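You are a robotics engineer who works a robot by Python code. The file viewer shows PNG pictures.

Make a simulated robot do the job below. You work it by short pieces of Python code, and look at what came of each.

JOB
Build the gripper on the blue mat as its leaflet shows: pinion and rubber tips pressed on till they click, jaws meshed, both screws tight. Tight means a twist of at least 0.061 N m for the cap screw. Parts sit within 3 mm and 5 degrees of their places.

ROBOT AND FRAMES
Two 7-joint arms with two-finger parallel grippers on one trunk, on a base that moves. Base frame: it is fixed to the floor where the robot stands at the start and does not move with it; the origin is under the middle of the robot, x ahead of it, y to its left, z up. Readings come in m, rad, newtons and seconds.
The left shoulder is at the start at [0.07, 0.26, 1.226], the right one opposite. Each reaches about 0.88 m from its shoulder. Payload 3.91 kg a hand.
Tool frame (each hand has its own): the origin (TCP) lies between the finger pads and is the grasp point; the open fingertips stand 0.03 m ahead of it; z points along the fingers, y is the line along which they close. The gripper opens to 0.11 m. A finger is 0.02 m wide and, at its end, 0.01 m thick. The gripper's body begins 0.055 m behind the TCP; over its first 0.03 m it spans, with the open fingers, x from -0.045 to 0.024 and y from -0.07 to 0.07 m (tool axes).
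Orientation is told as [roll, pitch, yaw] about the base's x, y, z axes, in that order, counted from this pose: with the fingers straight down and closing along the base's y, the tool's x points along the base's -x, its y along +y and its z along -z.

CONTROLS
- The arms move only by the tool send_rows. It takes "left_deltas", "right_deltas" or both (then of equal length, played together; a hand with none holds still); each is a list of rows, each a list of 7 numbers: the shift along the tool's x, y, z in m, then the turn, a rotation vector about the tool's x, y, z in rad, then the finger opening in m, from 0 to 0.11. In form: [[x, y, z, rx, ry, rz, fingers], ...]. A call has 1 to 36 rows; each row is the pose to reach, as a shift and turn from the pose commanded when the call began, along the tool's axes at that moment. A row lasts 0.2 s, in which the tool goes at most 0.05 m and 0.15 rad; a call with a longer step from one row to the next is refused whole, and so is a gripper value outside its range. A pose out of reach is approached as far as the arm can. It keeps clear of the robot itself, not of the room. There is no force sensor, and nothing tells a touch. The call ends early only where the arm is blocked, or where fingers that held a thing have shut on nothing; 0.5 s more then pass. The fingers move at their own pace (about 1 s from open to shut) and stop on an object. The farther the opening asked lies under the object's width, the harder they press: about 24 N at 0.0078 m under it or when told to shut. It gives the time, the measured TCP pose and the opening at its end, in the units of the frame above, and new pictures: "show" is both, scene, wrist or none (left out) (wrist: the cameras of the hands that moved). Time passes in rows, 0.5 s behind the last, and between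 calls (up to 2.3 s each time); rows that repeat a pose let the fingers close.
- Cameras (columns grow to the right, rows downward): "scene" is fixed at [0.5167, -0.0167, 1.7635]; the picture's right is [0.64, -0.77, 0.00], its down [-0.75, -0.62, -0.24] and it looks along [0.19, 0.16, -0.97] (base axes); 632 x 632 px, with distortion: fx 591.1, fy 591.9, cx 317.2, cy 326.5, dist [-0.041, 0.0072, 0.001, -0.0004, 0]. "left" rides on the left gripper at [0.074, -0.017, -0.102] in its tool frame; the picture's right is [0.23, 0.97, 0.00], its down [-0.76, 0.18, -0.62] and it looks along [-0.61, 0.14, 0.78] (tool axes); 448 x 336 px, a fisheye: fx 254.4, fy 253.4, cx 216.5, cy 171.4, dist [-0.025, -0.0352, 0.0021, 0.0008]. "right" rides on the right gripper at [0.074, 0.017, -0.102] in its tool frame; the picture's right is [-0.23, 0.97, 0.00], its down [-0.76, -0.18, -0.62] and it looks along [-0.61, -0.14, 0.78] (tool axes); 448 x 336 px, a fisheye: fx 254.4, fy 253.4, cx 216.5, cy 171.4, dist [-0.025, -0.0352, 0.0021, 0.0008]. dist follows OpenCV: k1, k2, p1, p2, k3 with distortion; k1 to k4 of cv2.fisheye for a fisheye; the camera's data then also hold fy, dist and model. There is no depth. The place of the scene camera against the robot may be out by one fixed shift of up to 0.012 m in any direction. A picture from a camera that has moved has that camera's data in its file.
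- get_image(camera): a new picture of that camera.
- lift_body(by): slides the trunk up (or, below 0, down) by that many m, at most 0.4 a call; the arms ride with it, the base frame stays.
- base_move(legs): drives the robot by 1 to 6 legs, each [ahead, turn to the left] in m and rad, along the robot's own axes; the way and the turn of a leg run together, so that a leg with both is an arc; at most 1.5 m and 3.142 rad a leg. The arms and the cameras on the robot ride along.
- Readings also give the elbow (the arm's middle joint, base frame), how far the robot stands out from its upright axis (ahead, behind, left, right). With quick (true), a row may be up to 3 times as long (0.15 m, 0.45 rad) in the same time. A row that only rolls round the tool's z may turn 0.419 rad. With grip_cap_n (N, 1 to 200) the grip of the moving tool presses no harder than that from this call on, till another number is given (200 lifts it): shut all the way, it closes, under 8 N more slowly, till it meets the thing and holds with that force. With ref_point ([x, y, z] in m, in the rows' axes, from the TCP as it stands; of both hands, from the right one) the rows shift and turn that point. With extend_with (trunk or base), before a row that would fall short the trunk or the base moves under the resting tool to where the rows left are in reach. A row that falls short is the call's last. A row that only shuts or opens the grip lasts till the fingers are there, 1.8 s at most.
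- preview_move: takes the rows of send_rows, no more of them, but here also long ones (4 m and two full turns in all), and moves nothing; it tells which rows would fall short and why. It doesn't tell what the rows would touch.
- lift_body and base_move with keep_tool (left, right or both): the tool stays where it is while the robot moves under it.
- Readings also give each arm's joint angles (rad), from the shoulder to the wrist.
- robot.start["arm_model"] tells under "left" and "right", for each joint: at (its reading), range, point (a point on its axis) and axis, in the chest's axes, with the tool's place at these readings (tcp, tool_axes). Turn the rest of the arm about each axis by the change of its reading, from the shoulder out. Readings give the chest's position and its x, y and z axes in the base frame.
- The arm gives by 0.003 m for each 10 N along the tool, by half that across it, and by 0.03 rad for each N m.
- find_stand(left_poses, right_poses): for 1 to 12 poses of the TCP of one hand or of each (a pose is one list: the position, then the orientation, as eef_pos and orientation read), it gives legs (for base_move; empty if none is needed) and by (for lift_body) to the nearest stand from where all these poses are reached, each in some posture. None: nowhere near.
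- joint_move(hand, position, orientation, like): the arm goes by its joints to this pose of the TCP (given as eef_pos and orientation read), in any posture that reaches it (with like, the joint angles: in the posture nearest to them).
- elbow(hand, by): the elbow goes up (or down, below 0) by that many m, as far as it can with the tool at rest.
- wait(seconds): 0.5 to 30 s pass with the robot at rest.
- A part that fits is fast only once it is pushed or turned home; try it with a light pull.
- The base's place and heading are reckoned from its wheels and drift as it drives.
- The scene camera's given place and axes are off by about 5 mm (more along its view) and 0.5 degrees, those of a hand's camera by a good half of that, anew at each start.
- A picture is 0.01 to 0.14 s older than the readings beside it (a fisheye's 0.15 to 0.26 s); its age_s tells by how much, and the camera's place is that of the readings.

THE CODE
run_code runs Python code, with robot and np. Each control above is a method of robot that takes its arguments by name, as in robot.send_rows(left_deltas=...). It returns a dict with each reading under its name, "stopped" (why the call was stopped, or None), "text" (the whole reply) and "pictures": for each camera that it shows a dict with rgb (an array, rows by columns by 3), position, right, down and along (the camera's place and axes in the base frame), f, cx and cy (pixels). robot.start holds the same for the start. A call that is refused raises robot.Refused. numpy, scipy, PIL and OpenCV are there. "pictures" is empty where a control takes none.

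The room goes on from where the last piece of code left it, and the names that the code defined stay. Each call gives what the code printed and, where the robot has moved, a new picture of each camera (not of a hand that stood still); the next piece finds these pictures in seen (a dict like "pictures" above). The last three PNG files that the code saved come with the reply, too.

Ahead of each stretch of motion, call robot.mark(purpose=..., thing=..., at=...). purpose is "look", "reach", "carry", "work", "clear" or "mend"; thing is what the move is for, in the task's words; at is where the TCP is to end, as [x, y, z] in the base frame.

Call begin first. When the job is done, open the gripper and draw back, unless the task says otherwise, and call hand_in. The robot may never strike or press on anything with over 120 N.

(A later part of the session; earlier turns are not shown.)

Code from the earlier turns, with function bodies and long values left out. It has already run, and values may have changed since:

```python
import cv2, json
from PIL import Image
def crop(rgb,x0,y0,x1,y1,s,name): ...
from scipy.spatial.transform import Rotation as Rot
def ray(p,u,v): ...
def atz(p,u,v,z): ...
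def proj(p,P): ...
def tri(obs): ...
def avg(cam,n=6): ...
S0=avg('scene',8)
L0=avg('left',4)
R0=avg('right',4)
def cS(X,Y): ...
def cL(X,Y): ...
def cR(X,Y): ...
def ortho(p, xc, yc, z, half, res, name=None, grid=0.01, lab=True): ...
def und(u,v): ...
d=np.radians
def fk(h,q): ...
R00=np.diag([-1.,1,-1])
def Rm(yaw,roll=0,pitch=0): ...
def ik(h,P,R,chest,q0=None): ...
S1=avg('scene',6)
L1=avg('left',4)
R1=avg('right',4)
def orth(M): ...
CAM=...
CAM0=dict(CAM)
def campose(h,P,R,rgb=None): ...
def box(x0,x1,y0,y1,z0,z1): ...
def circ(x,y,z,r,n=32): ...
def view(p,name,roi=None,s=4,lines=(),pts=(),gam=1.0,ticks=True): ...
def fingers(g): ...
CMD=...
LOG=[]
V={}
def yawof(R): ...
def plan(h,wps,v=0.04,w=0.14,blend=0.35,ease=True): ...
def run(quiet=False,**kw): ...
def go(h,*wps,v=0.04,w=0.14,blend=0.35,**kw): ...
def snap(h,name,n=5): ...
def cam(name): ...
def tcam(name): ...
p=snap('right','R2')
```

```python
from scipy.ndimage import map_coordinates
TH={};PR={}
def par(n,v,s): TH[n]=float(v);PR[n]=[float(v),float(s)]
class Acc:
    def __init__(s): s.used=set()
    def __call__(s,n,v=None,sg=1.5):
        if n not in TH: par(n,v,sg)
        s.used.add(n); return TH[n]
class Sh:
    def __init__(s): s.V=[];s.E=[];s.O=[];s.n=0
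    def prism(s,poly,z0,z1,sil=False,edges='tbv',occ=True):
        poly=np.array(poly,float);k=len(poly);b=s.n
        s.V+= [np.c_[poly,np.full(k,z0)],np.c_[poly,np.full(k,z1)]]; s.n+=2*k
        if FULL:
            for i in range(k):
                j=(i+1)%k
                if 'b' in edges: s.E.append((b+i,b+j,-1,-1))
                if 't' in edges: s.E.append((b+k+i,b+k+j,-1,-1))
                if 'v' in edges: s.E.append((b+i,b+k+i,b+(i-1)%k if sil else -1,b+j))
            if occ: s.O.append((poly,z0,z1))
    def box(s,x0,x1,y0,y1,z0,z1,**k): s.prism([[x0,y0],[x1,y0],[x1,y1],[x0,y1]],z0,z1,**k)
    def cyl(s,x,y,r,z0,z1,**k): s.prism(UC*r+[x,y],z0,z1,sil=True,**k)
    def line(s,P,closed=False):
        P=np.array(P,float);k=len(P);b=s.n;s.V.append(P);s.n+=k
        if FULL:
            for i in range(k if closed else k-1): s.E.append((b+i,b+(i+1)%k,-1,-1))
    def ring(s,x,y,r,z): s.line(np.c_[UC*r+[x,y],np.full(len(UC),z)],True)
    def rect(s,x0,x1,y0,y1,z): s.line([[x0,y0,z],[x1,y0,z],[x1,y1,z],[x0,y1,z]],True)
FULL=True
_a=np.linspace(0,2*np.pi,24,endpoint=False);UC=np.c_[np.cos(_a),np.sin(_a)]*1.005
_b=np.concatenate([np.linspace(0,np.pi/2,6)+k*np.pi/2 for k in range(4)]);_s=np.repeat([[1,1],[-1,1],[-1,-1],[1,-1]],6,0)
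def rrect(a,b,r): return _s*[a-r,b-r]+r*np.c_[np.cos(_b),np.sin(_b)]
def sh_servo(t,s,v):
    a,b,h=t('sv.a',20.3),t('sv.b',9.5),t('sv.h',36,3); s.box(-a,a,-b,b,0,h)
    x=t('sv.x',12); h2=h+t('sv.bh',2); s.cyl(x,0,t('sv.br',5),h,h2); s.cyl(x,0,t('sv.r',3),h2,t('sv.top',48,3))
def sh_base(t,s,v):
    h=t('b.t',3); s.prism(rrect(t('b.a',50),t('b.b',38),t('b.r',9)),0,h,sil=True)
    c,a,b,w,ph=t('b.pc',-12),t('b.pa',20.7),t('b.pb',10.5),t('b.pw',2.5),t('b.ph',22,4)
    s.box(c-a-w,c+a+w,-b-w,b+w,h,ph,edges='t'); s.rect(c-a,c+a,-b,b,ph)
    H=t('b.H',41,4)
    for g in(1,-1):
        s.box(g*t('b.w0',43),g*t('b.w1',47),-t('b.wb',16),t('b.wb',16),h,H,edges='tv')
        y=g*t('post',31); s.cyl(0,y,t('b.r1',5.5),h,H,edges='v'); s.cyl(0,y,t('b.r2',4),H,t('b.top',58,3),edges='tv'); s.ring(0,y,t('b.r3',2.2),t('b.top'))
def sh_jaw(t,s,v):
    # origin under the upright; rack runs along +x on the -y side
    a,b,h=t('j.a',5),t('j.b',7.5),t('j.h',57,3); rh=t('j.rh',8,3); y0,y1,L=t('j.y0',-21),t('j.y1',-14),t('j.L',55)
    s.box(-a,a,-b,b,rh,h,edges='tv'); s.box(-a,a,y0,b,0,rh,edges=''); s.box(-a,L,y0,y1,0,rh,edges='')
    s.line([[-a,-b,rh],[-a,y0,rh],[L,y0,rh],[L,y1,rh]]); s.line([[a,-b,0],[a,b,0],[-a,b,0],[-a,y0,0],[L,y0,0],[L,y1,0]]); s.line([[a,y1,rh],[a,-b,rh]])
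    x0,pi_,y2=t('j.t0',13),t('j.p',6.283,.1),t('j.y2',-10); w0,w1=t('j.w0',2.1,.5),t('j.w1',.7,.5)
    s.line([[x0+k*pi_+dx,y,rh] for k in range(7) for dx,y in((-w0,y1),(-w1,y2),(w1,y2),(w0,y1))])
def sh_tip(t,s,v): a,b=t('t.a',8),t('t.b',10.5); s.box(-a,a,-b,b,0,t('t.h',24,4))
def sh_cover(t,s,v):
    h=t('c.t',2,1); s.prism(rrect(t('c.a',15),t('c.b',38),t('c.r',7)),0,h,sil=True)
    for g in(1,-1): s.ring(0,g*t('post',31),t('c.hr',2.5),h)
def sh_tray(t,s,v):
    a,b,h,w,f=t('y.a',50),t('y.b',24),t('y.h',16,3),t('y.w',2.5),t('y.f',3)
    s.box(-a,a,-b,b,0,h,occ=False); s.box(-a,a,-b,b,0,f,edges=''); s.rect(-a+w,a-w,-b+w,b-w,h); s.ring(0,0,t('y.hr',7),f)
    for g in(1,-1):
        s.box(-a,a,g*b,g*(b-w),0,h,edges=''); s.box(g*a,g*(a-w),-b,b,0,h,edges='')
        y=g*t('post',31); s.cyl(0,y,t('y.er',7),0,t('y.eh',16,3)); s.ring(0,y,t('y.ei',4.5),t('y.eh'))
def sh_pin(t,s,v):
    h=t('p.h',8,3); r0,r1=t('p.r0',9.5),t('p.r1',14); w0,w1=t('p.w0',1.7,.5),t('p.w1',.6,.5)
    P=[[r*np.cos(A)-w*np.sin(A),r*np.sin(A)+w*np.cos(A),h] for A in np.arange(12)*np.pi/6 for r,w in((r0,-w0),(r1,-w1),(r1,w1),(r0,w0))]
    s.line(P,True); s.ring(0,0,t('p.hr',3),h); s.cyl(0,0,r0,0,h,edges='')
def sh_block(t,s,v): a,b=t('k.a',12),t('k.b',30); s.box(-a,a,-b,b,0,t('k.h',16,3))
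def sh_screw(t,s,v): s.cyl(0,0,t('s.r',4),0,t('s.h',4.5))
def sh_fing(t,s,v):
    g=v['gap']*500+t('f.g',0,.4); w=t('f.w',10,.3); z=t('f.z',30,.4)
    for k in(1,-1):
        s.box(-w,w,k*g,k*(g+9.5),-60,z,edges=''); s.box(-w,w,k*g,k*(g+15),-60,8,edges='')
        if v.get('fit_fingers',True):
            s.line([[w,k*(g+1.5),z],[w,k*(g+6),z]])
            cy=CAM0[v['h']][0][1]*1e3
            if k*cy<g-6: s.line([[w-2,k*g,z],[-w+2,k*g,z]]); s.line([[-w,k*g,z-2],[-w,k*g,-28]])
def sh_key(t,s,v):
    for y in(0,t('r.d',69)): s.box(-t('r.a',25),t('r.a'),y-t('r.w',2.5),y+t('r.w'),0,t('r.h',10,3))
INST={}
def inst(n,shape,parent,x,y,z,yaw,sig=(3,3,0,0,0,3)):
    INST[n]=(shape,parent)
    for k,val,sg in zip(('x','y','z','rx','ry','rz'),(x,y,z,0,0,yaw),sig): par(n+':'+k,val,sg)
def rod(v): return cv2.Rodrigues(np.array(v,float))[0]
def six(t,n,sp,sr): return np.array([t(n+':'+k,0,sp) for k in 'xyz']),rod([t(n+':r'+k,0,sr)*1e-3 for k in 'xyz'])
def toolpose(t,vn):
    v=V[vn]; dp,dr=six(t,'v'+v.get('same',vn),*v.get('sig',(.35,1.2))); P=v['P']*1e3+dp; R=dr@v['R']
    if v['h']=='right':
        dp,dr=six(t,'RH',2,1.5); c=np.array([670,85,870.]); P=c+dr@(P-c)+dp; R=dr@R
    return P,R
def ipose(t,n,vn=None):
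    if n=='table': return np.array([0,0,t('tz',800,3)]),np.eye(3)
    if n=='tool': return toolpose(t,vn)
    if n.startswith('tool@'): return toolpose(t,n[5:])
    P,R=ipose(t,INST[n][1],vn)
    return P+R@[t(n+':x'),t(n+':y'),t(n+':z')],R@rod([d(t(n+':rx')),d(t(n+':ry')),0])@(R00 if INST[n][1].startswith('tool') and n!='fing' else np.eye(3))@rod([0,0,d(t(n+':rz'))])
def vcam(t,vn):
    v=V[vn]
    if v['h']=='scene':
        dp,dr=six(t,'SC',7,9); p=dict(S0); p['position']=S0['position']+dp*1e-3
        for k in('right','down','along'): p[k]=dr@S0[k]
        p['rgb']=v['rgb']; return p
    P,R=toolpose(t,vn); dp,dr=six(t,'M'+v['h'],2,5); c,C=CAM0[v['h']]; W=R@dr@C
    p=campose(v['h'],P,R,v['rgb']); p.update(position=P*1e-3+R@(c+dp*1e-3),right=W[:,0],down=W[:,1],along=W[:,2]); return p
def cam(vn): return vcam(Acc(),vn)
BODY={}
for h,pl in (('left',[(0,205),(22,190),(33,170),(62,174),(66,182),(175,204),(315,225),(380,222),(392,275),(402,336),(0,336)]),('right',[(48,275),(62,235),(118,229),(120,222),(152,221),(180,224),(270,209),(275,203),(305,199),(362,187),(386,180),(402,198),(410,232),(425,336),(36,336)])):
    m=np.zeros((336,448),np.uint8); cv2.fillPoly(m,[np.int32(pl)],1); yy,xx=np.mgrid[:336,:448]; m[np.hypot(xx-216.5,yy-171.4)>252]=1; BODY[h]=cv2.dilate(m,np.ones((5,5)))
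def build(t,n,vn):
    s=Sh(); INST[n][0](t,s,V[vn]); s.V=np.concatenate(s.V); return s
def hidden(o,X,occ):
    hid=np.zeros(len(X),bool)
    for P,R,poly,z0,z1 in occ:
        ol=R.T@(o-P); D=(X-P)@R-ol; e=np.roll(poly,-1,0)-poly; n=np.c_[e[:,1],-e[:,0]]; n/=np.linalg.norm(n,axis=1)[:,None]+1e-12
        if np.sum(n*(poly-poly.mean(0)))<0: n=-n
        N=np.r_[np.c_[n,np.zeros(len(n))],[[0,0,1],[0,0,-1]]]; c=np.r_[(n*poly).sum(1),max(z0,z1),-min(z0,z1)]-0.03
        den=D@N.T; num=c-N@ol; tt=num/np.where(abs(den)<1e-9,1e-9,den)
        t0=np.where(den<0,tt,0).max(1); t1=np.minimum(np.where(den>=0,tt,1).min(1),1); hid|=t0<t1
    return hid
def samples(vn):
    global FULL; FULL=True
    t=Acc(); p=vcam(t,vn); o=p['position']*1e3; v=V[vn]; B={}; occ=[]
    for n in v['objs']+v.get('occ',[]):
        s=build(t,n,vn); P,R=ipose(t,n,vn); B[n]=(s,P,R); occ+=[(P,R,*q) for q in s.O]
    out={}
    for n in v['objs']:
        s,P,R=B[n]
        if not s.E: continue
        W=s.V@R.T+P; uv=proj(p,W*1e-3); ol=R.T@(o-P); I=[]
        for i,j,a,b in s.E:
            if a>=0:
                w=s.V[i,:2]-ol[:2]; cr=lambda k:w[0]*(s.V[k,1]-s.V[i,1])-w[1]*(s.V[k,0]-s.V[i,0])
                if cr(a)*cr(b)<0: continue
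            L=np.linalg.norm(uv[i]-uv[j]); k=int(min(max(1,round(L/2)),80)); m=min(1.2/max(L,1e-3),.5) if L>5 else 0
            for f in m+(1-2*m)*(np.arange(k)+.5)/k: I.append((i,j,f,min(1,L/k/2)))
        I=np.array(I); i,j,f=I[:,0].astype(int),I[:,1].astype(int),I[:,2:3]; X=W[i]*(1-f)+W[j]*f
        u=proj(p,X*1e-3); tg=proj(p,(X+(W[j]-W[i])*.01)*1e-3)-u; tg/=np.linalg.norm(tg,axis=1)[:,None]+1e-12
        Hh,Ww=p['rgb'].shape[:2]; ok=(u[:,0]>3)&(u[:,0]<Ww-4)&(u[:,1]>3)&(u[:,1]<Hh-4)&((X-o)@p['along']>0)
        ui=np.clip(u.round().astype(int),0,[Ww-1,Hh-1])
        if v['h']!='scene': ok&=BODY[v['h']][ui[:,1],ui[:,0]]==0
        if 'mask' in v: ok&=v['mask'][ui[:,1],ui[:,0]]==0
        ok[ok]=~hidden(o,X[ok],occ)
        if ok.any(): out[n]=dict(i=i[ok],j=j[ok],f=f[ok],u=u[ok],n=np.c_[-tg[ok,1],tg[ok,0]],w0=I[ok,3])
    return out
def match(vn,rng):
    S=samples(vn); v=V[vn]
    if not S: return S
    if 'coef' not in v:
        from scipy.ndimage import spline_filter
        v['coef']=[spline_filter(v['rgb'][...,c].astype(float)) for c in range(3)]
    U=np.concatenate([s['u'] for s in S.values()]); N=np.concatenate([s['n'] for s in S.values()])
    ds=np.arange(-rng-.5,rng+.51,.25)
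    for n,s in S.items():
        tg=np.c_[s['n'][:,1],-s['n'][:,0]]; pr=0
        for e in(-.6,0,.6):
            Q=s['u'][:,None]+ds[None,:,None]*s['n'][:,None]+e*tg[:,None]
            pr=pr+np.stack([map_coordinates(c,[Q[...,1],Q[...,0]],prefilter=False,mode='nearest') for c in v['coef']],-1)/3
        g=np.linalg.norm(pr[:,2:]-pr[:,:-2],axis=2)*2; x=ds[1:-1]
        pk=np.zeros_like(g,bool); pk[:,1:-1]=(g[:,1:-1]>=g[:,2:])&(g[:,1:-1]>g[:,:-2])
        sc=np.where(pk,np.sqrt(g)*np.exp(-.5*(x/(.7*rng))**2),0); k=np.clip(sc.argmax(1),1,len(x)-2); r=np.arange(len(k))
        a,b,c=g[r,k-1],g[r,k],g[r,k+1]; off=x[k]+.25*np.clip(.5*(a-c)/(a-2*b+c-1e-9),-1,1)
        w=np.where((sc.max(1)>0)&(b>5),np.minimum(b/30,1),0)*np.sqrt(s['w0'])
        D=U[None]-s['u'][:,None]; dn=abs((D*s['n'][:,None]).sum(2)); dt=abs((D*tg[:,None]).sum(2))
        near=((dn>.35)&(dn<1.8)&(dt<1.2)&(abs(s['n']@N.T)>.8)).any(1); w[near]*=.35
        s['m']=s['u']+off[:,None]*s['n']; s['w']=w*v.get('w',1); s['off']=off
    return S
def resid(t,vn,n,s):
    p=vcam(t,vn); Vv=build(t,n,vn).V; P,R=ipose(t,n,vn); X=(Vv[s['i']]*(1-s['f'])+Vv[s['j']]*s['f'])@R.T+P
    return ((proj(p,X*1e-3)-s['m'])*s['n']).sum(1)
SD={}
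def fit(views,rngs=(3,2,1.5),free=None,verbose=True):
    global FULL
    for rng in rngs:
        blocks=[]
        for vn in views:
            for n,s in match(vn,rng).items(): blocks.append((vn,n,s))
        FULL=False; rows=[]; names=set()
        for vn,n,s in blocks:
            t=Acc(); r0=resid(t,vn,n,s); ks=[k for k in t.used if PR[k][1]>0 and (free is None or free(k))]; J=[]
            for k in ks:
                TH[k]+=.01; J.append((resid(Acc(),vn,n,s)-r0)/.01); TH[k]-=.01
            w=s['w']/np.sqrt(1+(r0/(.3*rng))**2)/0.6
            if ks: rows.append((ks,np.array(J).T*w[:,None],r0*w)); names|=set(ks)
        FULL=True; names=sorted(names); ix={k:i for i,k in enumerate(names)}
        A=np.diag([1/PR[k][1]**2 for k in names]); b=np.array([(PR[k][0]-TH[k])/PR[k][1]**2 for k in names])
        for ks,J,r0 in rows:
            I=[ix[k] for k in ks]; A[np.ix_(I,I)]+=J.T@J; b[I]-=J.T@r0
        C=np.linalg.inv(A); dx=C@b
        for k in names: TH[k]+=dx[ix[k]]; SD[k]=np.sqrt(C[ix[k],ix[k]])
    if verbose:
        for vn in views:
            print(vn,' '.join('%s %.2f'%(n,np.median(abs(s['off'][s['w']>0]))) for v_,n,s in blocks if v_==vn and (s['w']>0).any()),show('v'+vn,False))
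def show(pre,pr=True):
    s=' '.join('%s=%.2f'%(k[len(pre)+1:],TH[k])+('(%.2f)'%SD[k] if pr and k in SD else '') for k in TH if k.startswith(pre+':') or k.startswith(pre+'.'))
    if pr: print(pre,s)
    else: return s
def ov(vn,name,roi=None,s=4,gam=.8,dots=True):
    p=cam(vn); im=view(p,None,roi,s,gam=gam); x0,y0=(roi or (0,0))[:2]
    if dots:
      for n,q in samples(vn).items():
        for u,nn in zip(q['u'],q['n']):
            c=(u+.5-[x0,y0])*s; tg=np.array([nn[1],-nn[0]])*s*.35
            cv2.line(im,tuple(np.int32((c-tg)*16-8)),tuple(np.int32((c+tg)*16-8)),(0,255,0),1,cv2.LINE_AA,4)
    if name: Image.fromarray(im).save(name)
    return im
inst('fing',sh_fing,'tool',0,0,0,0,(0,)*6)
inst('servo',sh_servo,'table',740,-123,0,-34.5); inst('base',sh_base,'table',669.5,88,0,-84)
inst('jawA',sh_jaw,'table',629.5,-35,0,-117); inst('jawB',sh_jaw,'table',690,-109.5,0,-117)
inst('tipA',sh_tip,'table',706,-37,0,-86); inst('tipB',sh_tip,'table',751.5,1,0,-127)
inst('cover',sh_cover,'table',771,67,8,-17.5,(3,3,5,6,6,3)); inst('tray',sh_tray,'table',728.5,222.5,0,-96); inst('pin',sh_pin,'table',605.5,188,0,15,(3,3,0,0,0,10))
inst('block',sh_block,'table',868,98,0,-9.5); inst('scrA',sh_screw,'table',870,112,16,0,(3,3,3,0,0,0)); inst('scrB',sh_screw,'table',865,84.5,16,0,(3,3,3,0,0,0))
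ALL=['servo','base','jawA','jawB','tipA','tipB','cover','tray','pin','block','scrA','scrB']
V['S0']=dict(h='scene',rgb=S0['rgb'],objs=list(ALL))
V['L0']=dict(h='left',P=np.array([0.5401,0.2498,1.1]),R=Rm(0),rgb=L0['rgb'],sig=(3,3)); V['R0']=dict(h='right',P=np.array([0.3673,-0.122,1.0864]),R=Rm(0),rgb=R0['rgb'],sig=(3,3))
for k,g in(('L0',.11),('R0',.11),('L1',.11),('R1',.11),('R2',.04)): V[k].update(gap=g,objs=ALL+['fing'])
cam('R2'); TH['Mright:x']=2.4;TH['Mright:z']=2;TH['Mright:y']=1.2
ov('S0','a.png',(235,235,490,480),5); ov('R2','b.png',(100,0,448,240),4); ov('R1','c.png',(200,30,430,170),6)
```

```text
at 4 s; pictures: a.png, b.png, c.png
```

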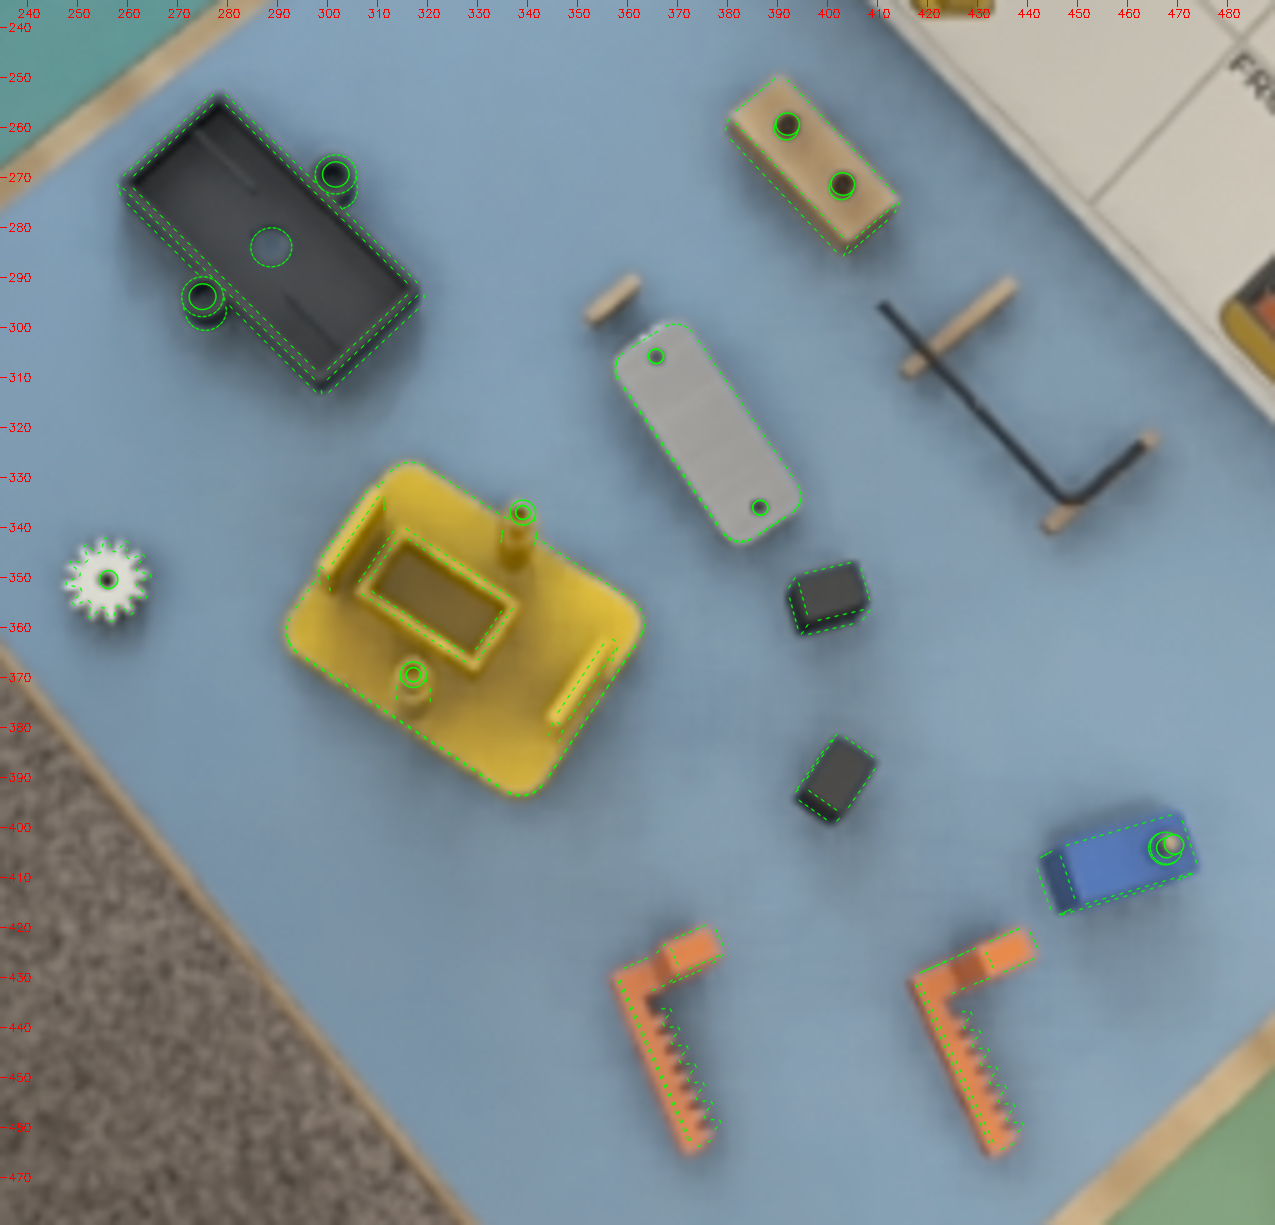

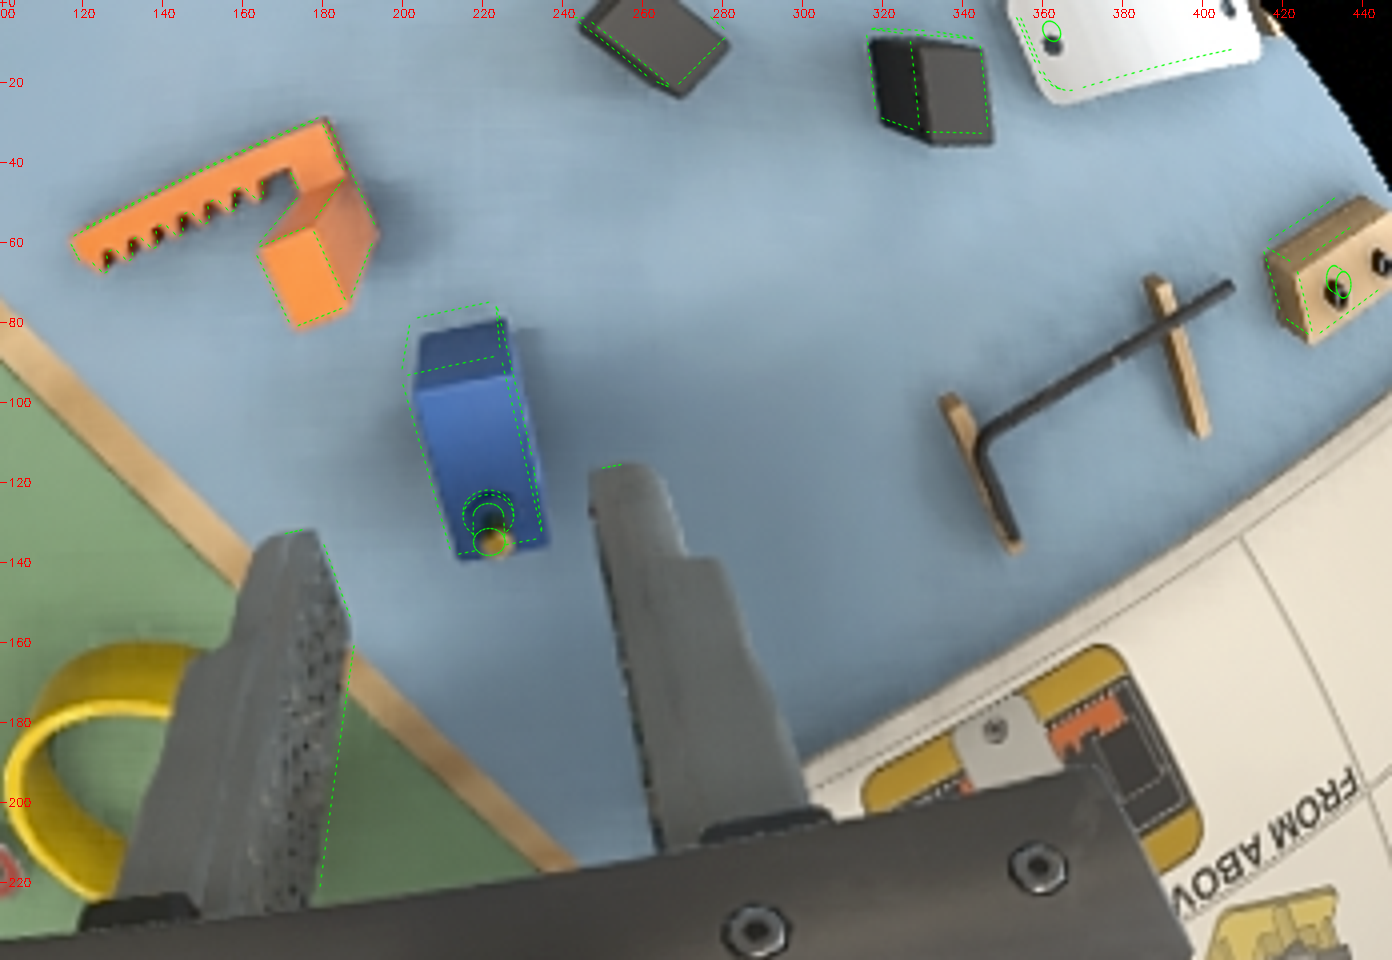

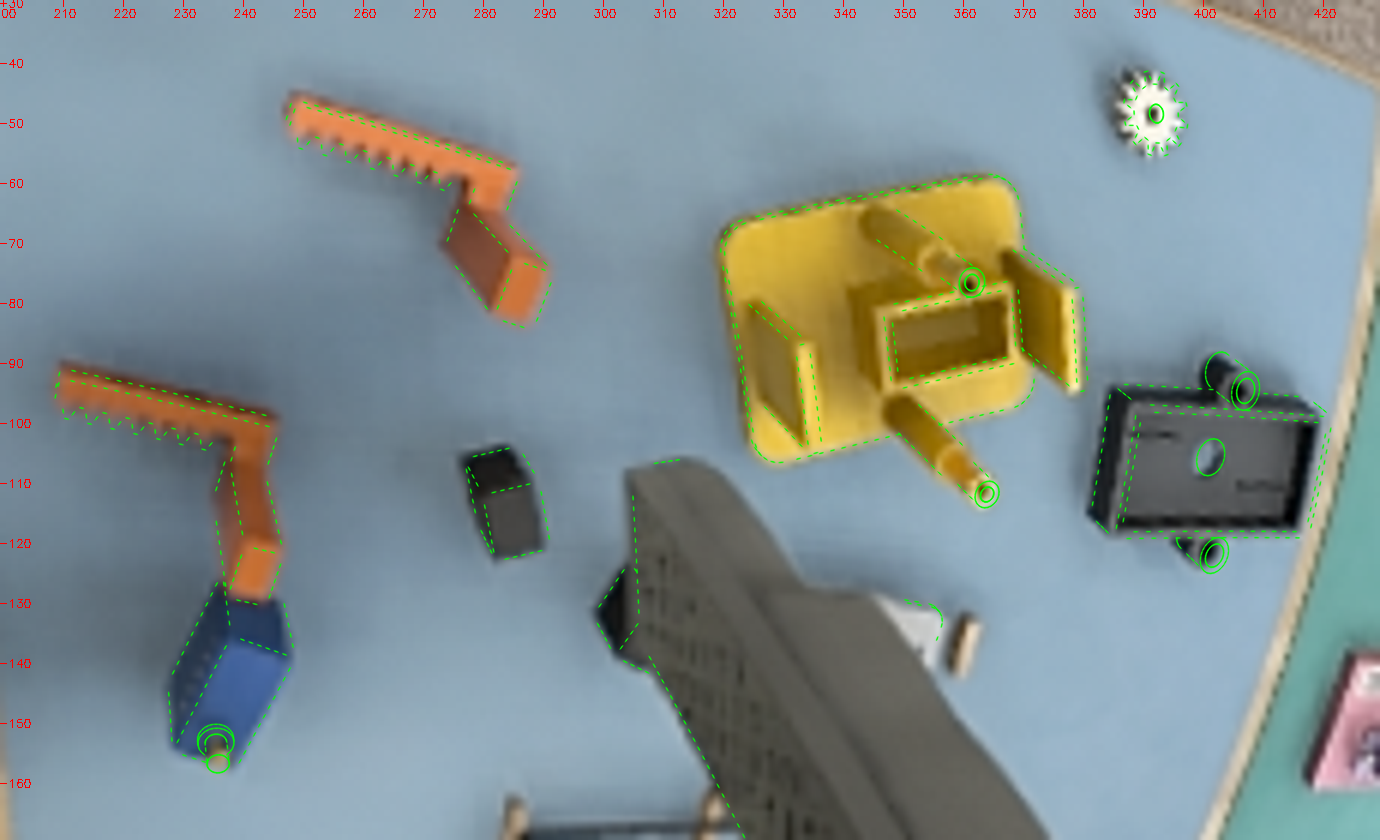

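```python
import time
for k in('jawA:x','jawB:x'): TH[k]-=1.5
TH['vR2:x']=-2;TH['vR2:y']=0.5
t0=time.time()
fit(['S0'],(2,1.5),free=lambda k:k.split(':')[0] in ALL and k.split(':')[1] in('x','y','rz'))
for vn in('L0','R0','L1','R1','R2'):
    cam(vn)
    old={k:PR[k][1] for k in PR if k.startswith('v'+vn+':')}
    for k in old: PR[k][1]=3
    fit([vn],(4,3,2),free=lambda k:k.startswith('v'+vn+':'))
    for k in old: PR[k][1]=old[k]
fit(['S0','L0','R0','L1','R1','R2'],(2.5,2,2,1.5,1.5,1.2))
print(time.time()-t0,TH['tz'],TH['post'])
for k in['SC','RH','Mleft','Mright','sv','b','j','t','c','y','p','k','s','f']+ALL: show(k)
ov('L0','a.png',(0,40,230,205),6); ov('R2','b.png',(100,0,448,240),4); ov('R1','c.png',(200,30,430,170),6)
```

```text
S0 servo 0.47 base 0.34 jawA 0.42 jawB 0.35 tipA 0.16 tipB 0.33 cover 0.15 tray 0.30 pin 0.36 block 0.07 scrA 0.26 scrB 0.22 
L0 servo 0.37 base 0.42 jawA 0.19 jawB 0.18 tipA 0.35 tipB 0.08 cover 0.42 tray 0.51 pin 0.28 block 0.15 scrB 0.59 fing 0.43 x=-0.98 y=1.01 z=0.73 rx=-0.92 ry=0.55 rz=-0.81
R0 base 0.28 jawA 0.24 jawB 0.32 tipA 0.36 tray 0.66 pin 0.48 fing 0.63 x=-0.79 y=1.15 z=1.95 rx=-1.10 ry=-1.83 rz=2.69
L1 servo 0.38 base 0.30 jawB 0.05 tipA 0.38 tipB 0.29 cover 0.35 tray 0.42 block 0.17 scrA 0.50 scrB 0.27 fing 0.45 x=-0.19 y=0.14 z=-1.54 rx=-2.68 ry=-0.35 rz=-2.01
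R1 servo 0.35 base 0.48 jawA 0.31 jawB 0.29 tipA 0.37 tipB 0.30 cover 1.00 tray 0.50 pin 0.27 fing 0.63 x=-1.02 y=-0.03 z=2.00 rx=1.29 ry=0.38 rz=1.79
R2 servo 0.61 jawB 0.31 tipA 0.44 tipB 0.48 cover 0.47 block 0.16 scrA 0.21 scrB 0.37 fing 0.94 x=-3.00 y=0.90 z=0.02 rx=1.33 ry=-6.88 rz=6.98
S0 servo 0.31 base 0.12 jawA 0.14 jawB 0.13 tipA 0.15 tipB 0.14 cover 0.09 tray 0.16 pin 0.08 block 0.08 scrA 0.18 scrB 0.13 
L0 servo 0.35 base 0.28 jawA 0.17 jawB 0.16 tipA 0.26 tipB 0.08 cover 0.32 tray 0.37 pin 0.09 block 0.15 scrB 0.27 fing 0.21 x=-0.66 y=0.97 z=0.60 rx=0.71 ry=0.02 rz=0.37
R0 base 0.23 jawA 0.20 jawB 0.26 tipA 0.12 tray 0.21 pin 0.17 fing 0.12 x=0.02 y=0.43 z=0.25 rx=-0.11 ry=-0.22 rz=0.78
L1 servo 0.24 base 0.21 jawB 0.04 tipA 0.12 tipB 0.16 cover 0.14 tray 0.22 block 0.18 scrA 0.19 scrB 0.08 fing 0.16 x=0.10 y=-0.14 z=-0.01 rx=-0.45 ry=-0.26 rz=-0.11
R1 servo 0.37 base 0.19 jawA 0.23 jawB 0.19 tipA 0.24 tipB 0.19 cover 0.18 tray 0.26 pin 0.10 fing 0.19 x=0.23 y=-0.22 z=0.24 rx=-0.14 ry=-0.77 rz=-1.15
R2 servo 0.29 jawB 0.15 tipA 0.47 tipB 0.24 cover 0.11 block 0.09 scrA 0.07 scrB 0.17 fing 0.22 x=-0.29 y=0.22 z=-0.26 rx=0.19 ry=0.11 rz=1.24
8.345836877822876 801.1744515869538 30.202842043177167
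SC x=-6.77(2.84) y=-2.95(2.86) z=-0.23(1.71) rx=3.81(2.81) ry=-7.33(3.03) rz=-1.03(1.71)
RH x=-2.07(0.77) y=0.26(0.78) z=-0.41(0.86) rx=0.74(1.24) ry=0.27(1.30) rz=0.67(1.32)
Mleft x=0.46(0.31) y=1.37(0.31) z=-0.72(0.55) rx=1.79(1.54) ry=-1.60(1.97) rz=3.02(1.59)
Mright x=4.61(0.33) y=1.57(0.25) z=-0.75(0.58) rx=-1.53(1.25) ry=-6.19(1.74) rz=-1.00(1.51)
sv a=19.79(0.13) b=9.78(0.09) h=34.99(0.39) x=11.30(0.51) bh=4.05(0.89) br=4.61(0.26) r=2.47(0.19) top=45.94(0.99)
b t=4.72(0.47) a=50.20(0.19) b=37.96(0.18) r=10.34(0.61) pc=-10.24(0.21) pa=20.37(0.22) pb=10.32(0.17) pw=3.22(0.21) ph=24.39(0.64) H=41.75(0.44) w0=41.20(0.18) w1=46.17(0.17) wb=15.97(0.24) r1=6.26(0.20) r2=4.11(0.28) top=57.73(1.30) r3=2.13(0.69)
j a=4.90(0.06) b=7.72(0.08) h=56.89(0.40) rh=7.97(0.32) y0=-20.95(0.22) y1=-14.21(0.27) L=55.24(0.27) t0=14.14(0.18) p=6.30(0.04) y2=-10.84(0.26) w0=2.29(0.23) w1=0.91(0.23)
t a=7.47(0.09) b=10.69(0.09) h=26.95(0.38)
c t=0.59(0.45) a=15.15(0.21) b=38.63(0.18) r=7.00(0.59) hr=2.42(0.20)
y a=49.79(0.26) b=24.24(0.21) h=13.27(0.61) w=2.38(0.32) f=1.67(0.69) hr=6.12(0.22) er=7.76(0.18) eh=13.97(0.91) ei=4.50(0.23)
p h=7.84(0.77) r0=9.99(0.35) r1=13.55(0.31) w0=1.90(0.43) w1=0.80(0.42) hr=2.40(0.33)
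k a=12.05(0.12) b=30.07(0.24) h=15.67(0.30)
s r=3.67(0.22) h=4.54(0.76)
f g=0.74(0.15) w=9.77(0.07) z=30.08(0.38)
servo x=741.38(0.70) y=-122.87(0.76) z=0.00 rx=0.00 ry=0.00 rz=-34.91(0.35)
base x=668.97(0.59) y=88.82(0.53) z=0.00 rx=0.00 ry=0.00 rz=-84.05(0.18)
jawA x=627.34(0.65) y=-34.18(0.67) z=0.00 rx=0.00 ry=0.00 rz=-118.39(0.39)
jawB x=687.86(0.68) y=-108.28(0.74) z=0.00 rx=0.00 ry=0.00 rz=-117.32(0.30)
tipA x=705.12(0.64) y=-36.77(0.65) z=0.00 rx=0.00 ry=0.00 rz=-83.78(0.94)
tipB x=750.89(0.63) y=2.04(0.60) z=0.00 rx=0.00 ry=0.00 rz=-124.96(0.85)
cover x=771.10(0.62) y=67.70(0.55) z=10.95(0.57) rx=6.78(0.83) ry=-0.78(2.21) rz=-16.20(0.34)
tray x=729.46(0.61) y=224.10(0.51) z=0.00 rx=0.00 ry=0.00 rz=-95.88(0.23)
pin x=605.39(0.68) y=189.17(0.59) z=0.00 rx=0.00 ry=0.00 rz=19.24(1.52)
block x=869.02(0.73) y=98.80(0.60) z=0.00 rx=0.00 ry=0.00 rz=-9.95(0.35)
scrA x=870.87(1.03) y=112.39(0.71) z=16.15(1.64) rx=0.00 ry=0.00 rz=0.00
scrB x=866.27(0.83) y=84.72(0.65) z=15.95(0.81) rx=0.00 ry=0.00 rz=0.00
at 4 s; pictures: a.png, b.png, c.png
```

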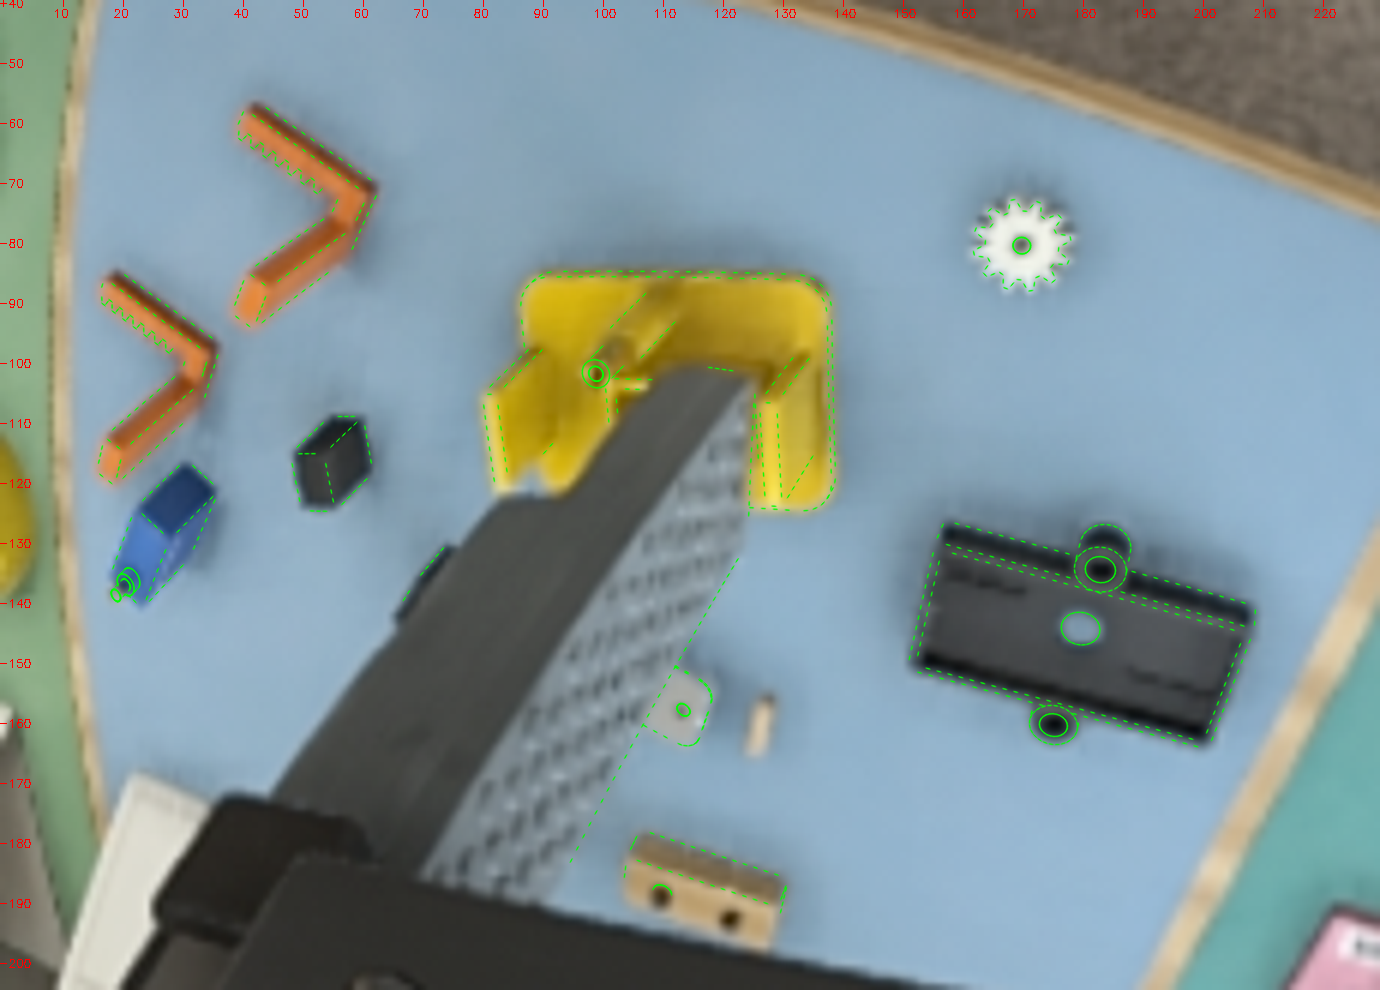

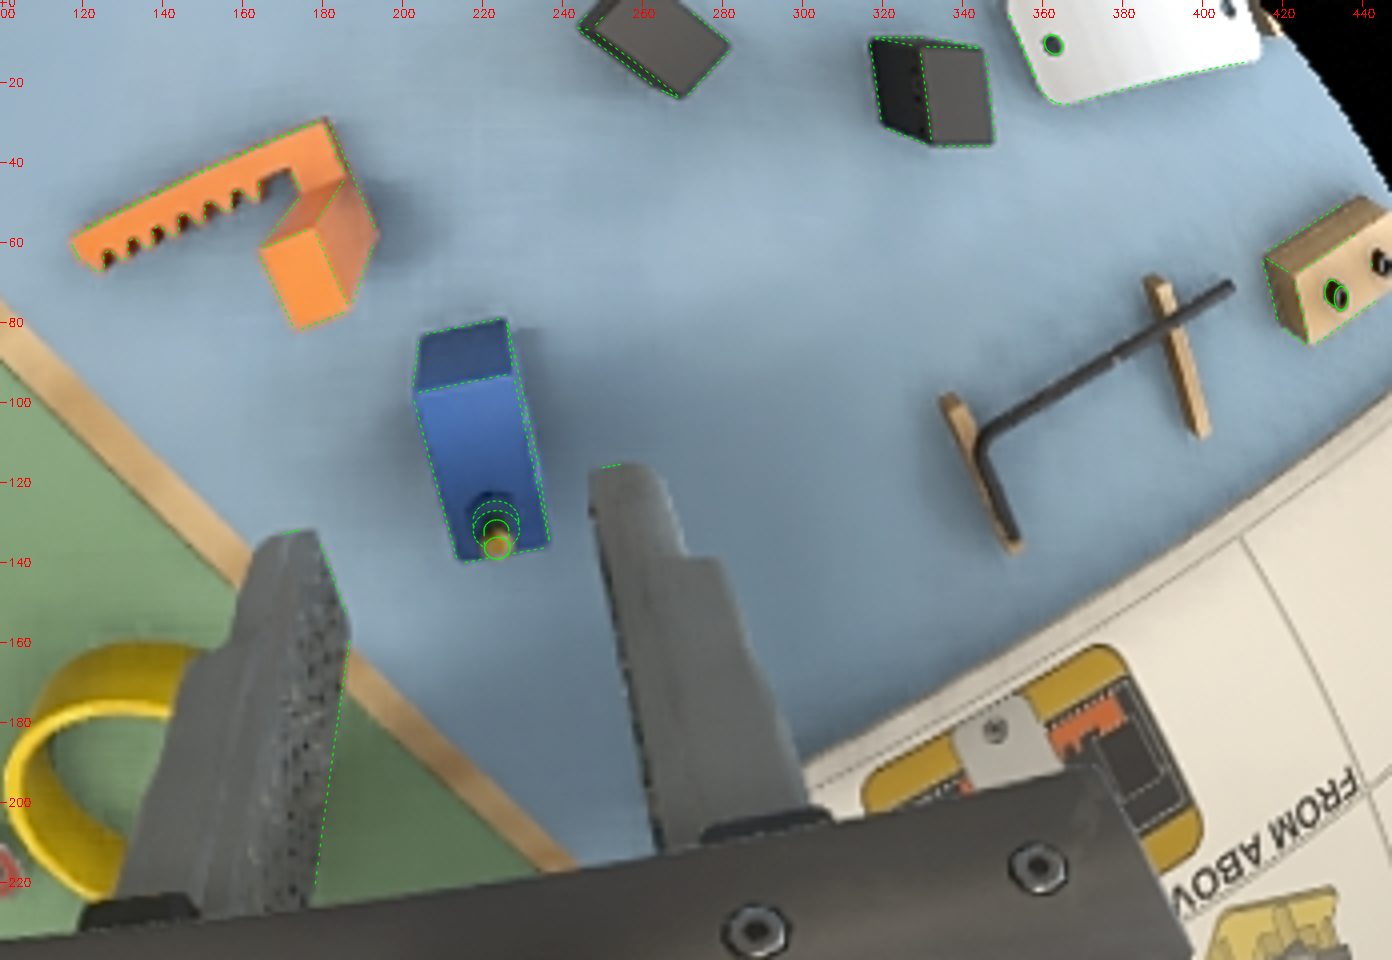

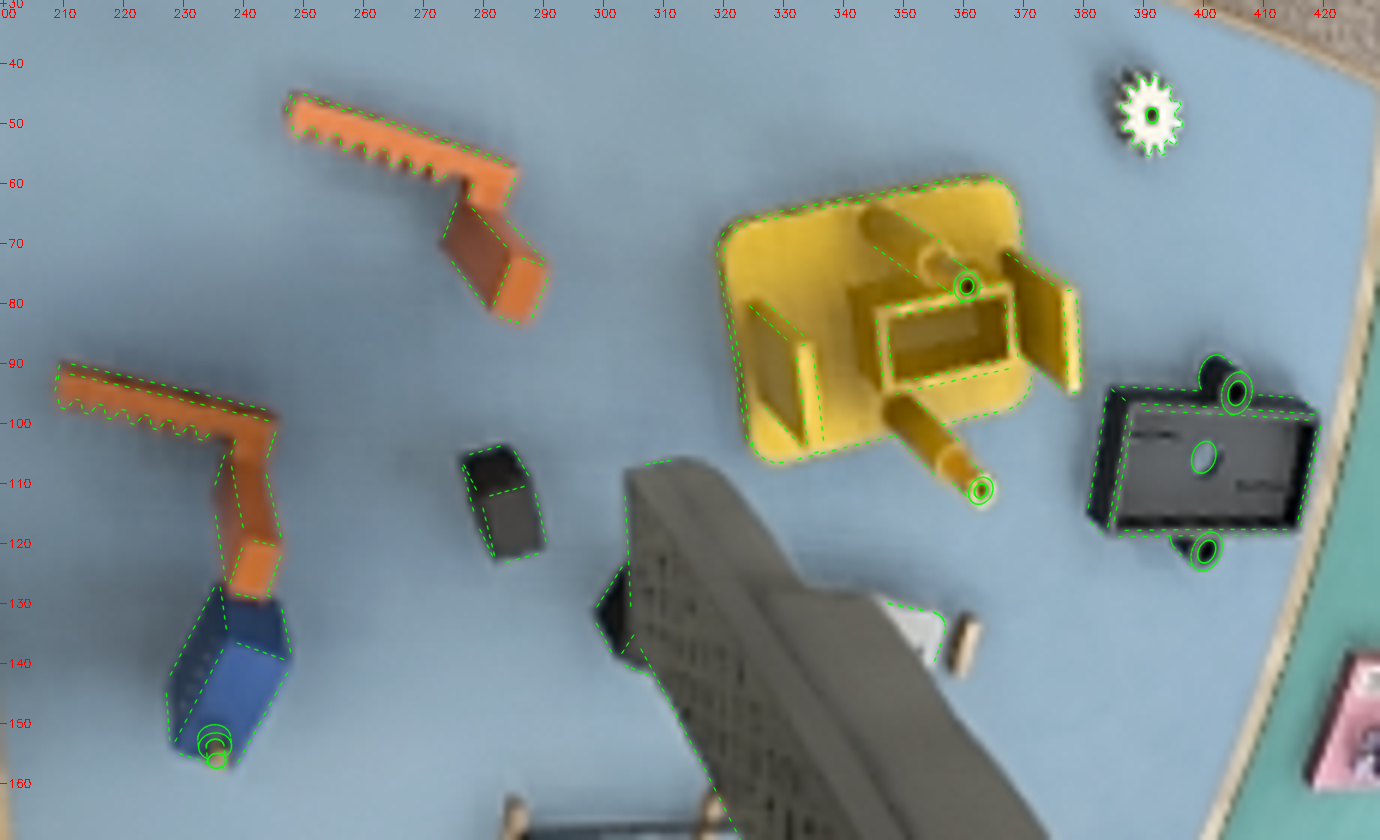

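```python
def W2C(h,P,R):
    P=np.array(P,float)
    if h=='right':
        dp,dr=six(Acc(),'RH',2,1.5); c=np.array([670,85,870.]); P=c+dr.T@(P-dp-c)
        R=rod([0,0,-TH['RH:rz']*1e-3])@R
    return P*1e-3,R
def pw(n,loc=(0,0,0),vn=None):
    P,R=ipose(Acc(),n,vn); return P+R@np.array(loc,float)
def yw(n,vn=None):
    R=ipose(Acc(),n,vn)[1]; return np.degrees(np.arctan2(R[1,0],R[0,0]))
def wp(h,P,yaw,g=None): return (*W2C(h,P,Rm(d(yaw))),g)
STATIC=list(ALL)
def shot(h,name,extra=(),n=5,**kw):
    p=avg(h,n); r=[l for l in LOG if l[0]==h][-1][5]
    V[name]=dict(h=h,P=CMD[h][0].copy(),R=CMD[h][1].copy(),given=p,rgb=p['rgb'],gap=r[h+'_finger_gap'],objs=STATIC+list(extra)+['fing'],**kw); cam(name)
def mark(pu,th,P): robot.mark(purpose=pu,thing=th,at=[round(float(x)*1e-3,4) for x in P])
G=pw('servo',(-7,0,53.5)); print(G)
mark('reach','servo',G)
go('right',wp('right',G,yw('servo'),0.034),v=0.025)
shot('right','R3')
fit(['R3'],(3,2),free=lambda k:k.startswith('vR3'))
VS=['S0','L0','R0','L1','R1','R2','R3']
fit(VS,(2,1.5,1.2)); print(TH['tz'])
for k in['RH','Mright','sv','servo','f']: show(k)
P,R=toolpose(Acc(),'R3'); print('servo in tool',R.T@(pw('servo')-P))
ov('R3','a.png',(100,0,340,240),5)
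```

```text
[ 735.6398 -118.8656  854.6745]
right t 5.6 cmd [ 0.7376 -0.1192  0.8553] yaw -34.9 err mm [ 0.7 -1.6 -1.3] mrad [-2.  0.  1.] gap 0.0342 q [1.609, 0.213, -2.049, 1.604, -1.1, 0.024, -2.723]
R3 servo 1.02 jawB 0.49 tipA 0.36 tipB 0.38 cover 0.15 fing 0.27 x=0.14 y=-0.54 z=0.39 rx=1.47 ry=-1.68 rz=-2.62
S0 servo 0.33 base 0.12 jawA 0.13 jawB 0.14 tipA 0.18 tipB 0.16 cover 0.09 tray 0.17 pin 0.08 block 0.09 scrA 0.19 scrB 0.11 
L0 servo 0.32 base 0.28 jawA 0.16 jawB 0.14 tipA 0.25 tipB 0.08 cover 0.31 tray 0.37 pin 0.10 block 0.15 scrB 0.25 fing 0.25 x=-1.21 y=0.97 z=0.42 rx=0.56 ry=-0.22 rz=0.45
R0 base 0.21 jawA 0.22 jawB 0.24 tipA 0.13 tray 0.24 pin 0.17 fing 0.11 x=-0.50 y=0.45 z=0.30 rx=0.18 ry=-0.13 rz=0.74
L1 servo 0.23 base 0.21 jawB 0.06 tipA 0.14 tipB 0.15 cover 0.16 tray 0.22 block 0.18 scrA 0.20 scrB 0.08 fing 0.15 x=0.09 y=-0.09 z=0.01 rx=-0.42 ry=-0.14 rz=-0.11
R1 servo 0.28 base 0.18 jawA 0.22 jawB 0.18 tipA 0.23 tipB 0.17 cover 0.18 tray 0.26 pin 0.10 fing 0.19 x=0.20 y=-0.14 z=0.19 rx=-0.15 ry=-0.85 rz=-0.56
R2 servo 0.33 jawB 0.20 tipA 0.40 tipB 0.21 cover 0.09 block 0.11 scrA 0.14 scrB 0.16 fing 0.21 x=-0.33 y=0.54 z=-0.71 rx=0.21 ry=0.18 rz=1.65
R3 servo 0.61 jawB 0.37 tipA 0.31 tipB 0.18 cover 0.11 fing 0.26 x=0.07 y=-0.42 z=0.49 rx=0.15 ry=0.03 rz=-0.95
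799.967040382611
RH x=-1.92(0.72) y=-0.40(0.72) z=-0.59(0.84) rx=0.39(1.20) ry=-0.00(1.24) rz=0.50(1.32)
Mright x=4.45(0.29) y=1.52(0.23) z=-0.87(0.54) rx=-1.81(1.15) ry=-4.85(1.50) rz=-1.15(1.45)
sv a=19.62(0.12) b=9.69(0.07) h=35.80(0.32) x=11.32(0.44) bh=4.50(0.74) br=4.85(0.20) r=2.43(0.14) top=46.07(0.72)
servo x=741.45(0.69) y=-123.06(0.72) z=0.00 rx=0.00 ry=0.00 rz=-35.01(0.24)
f g=0.74(0.12) w=9.79(0.07) z=30.06(0.38)
servo in tool [-6.3919  0.6565 55.1048]
at 6 s; pictures: scene, right, a.png
```

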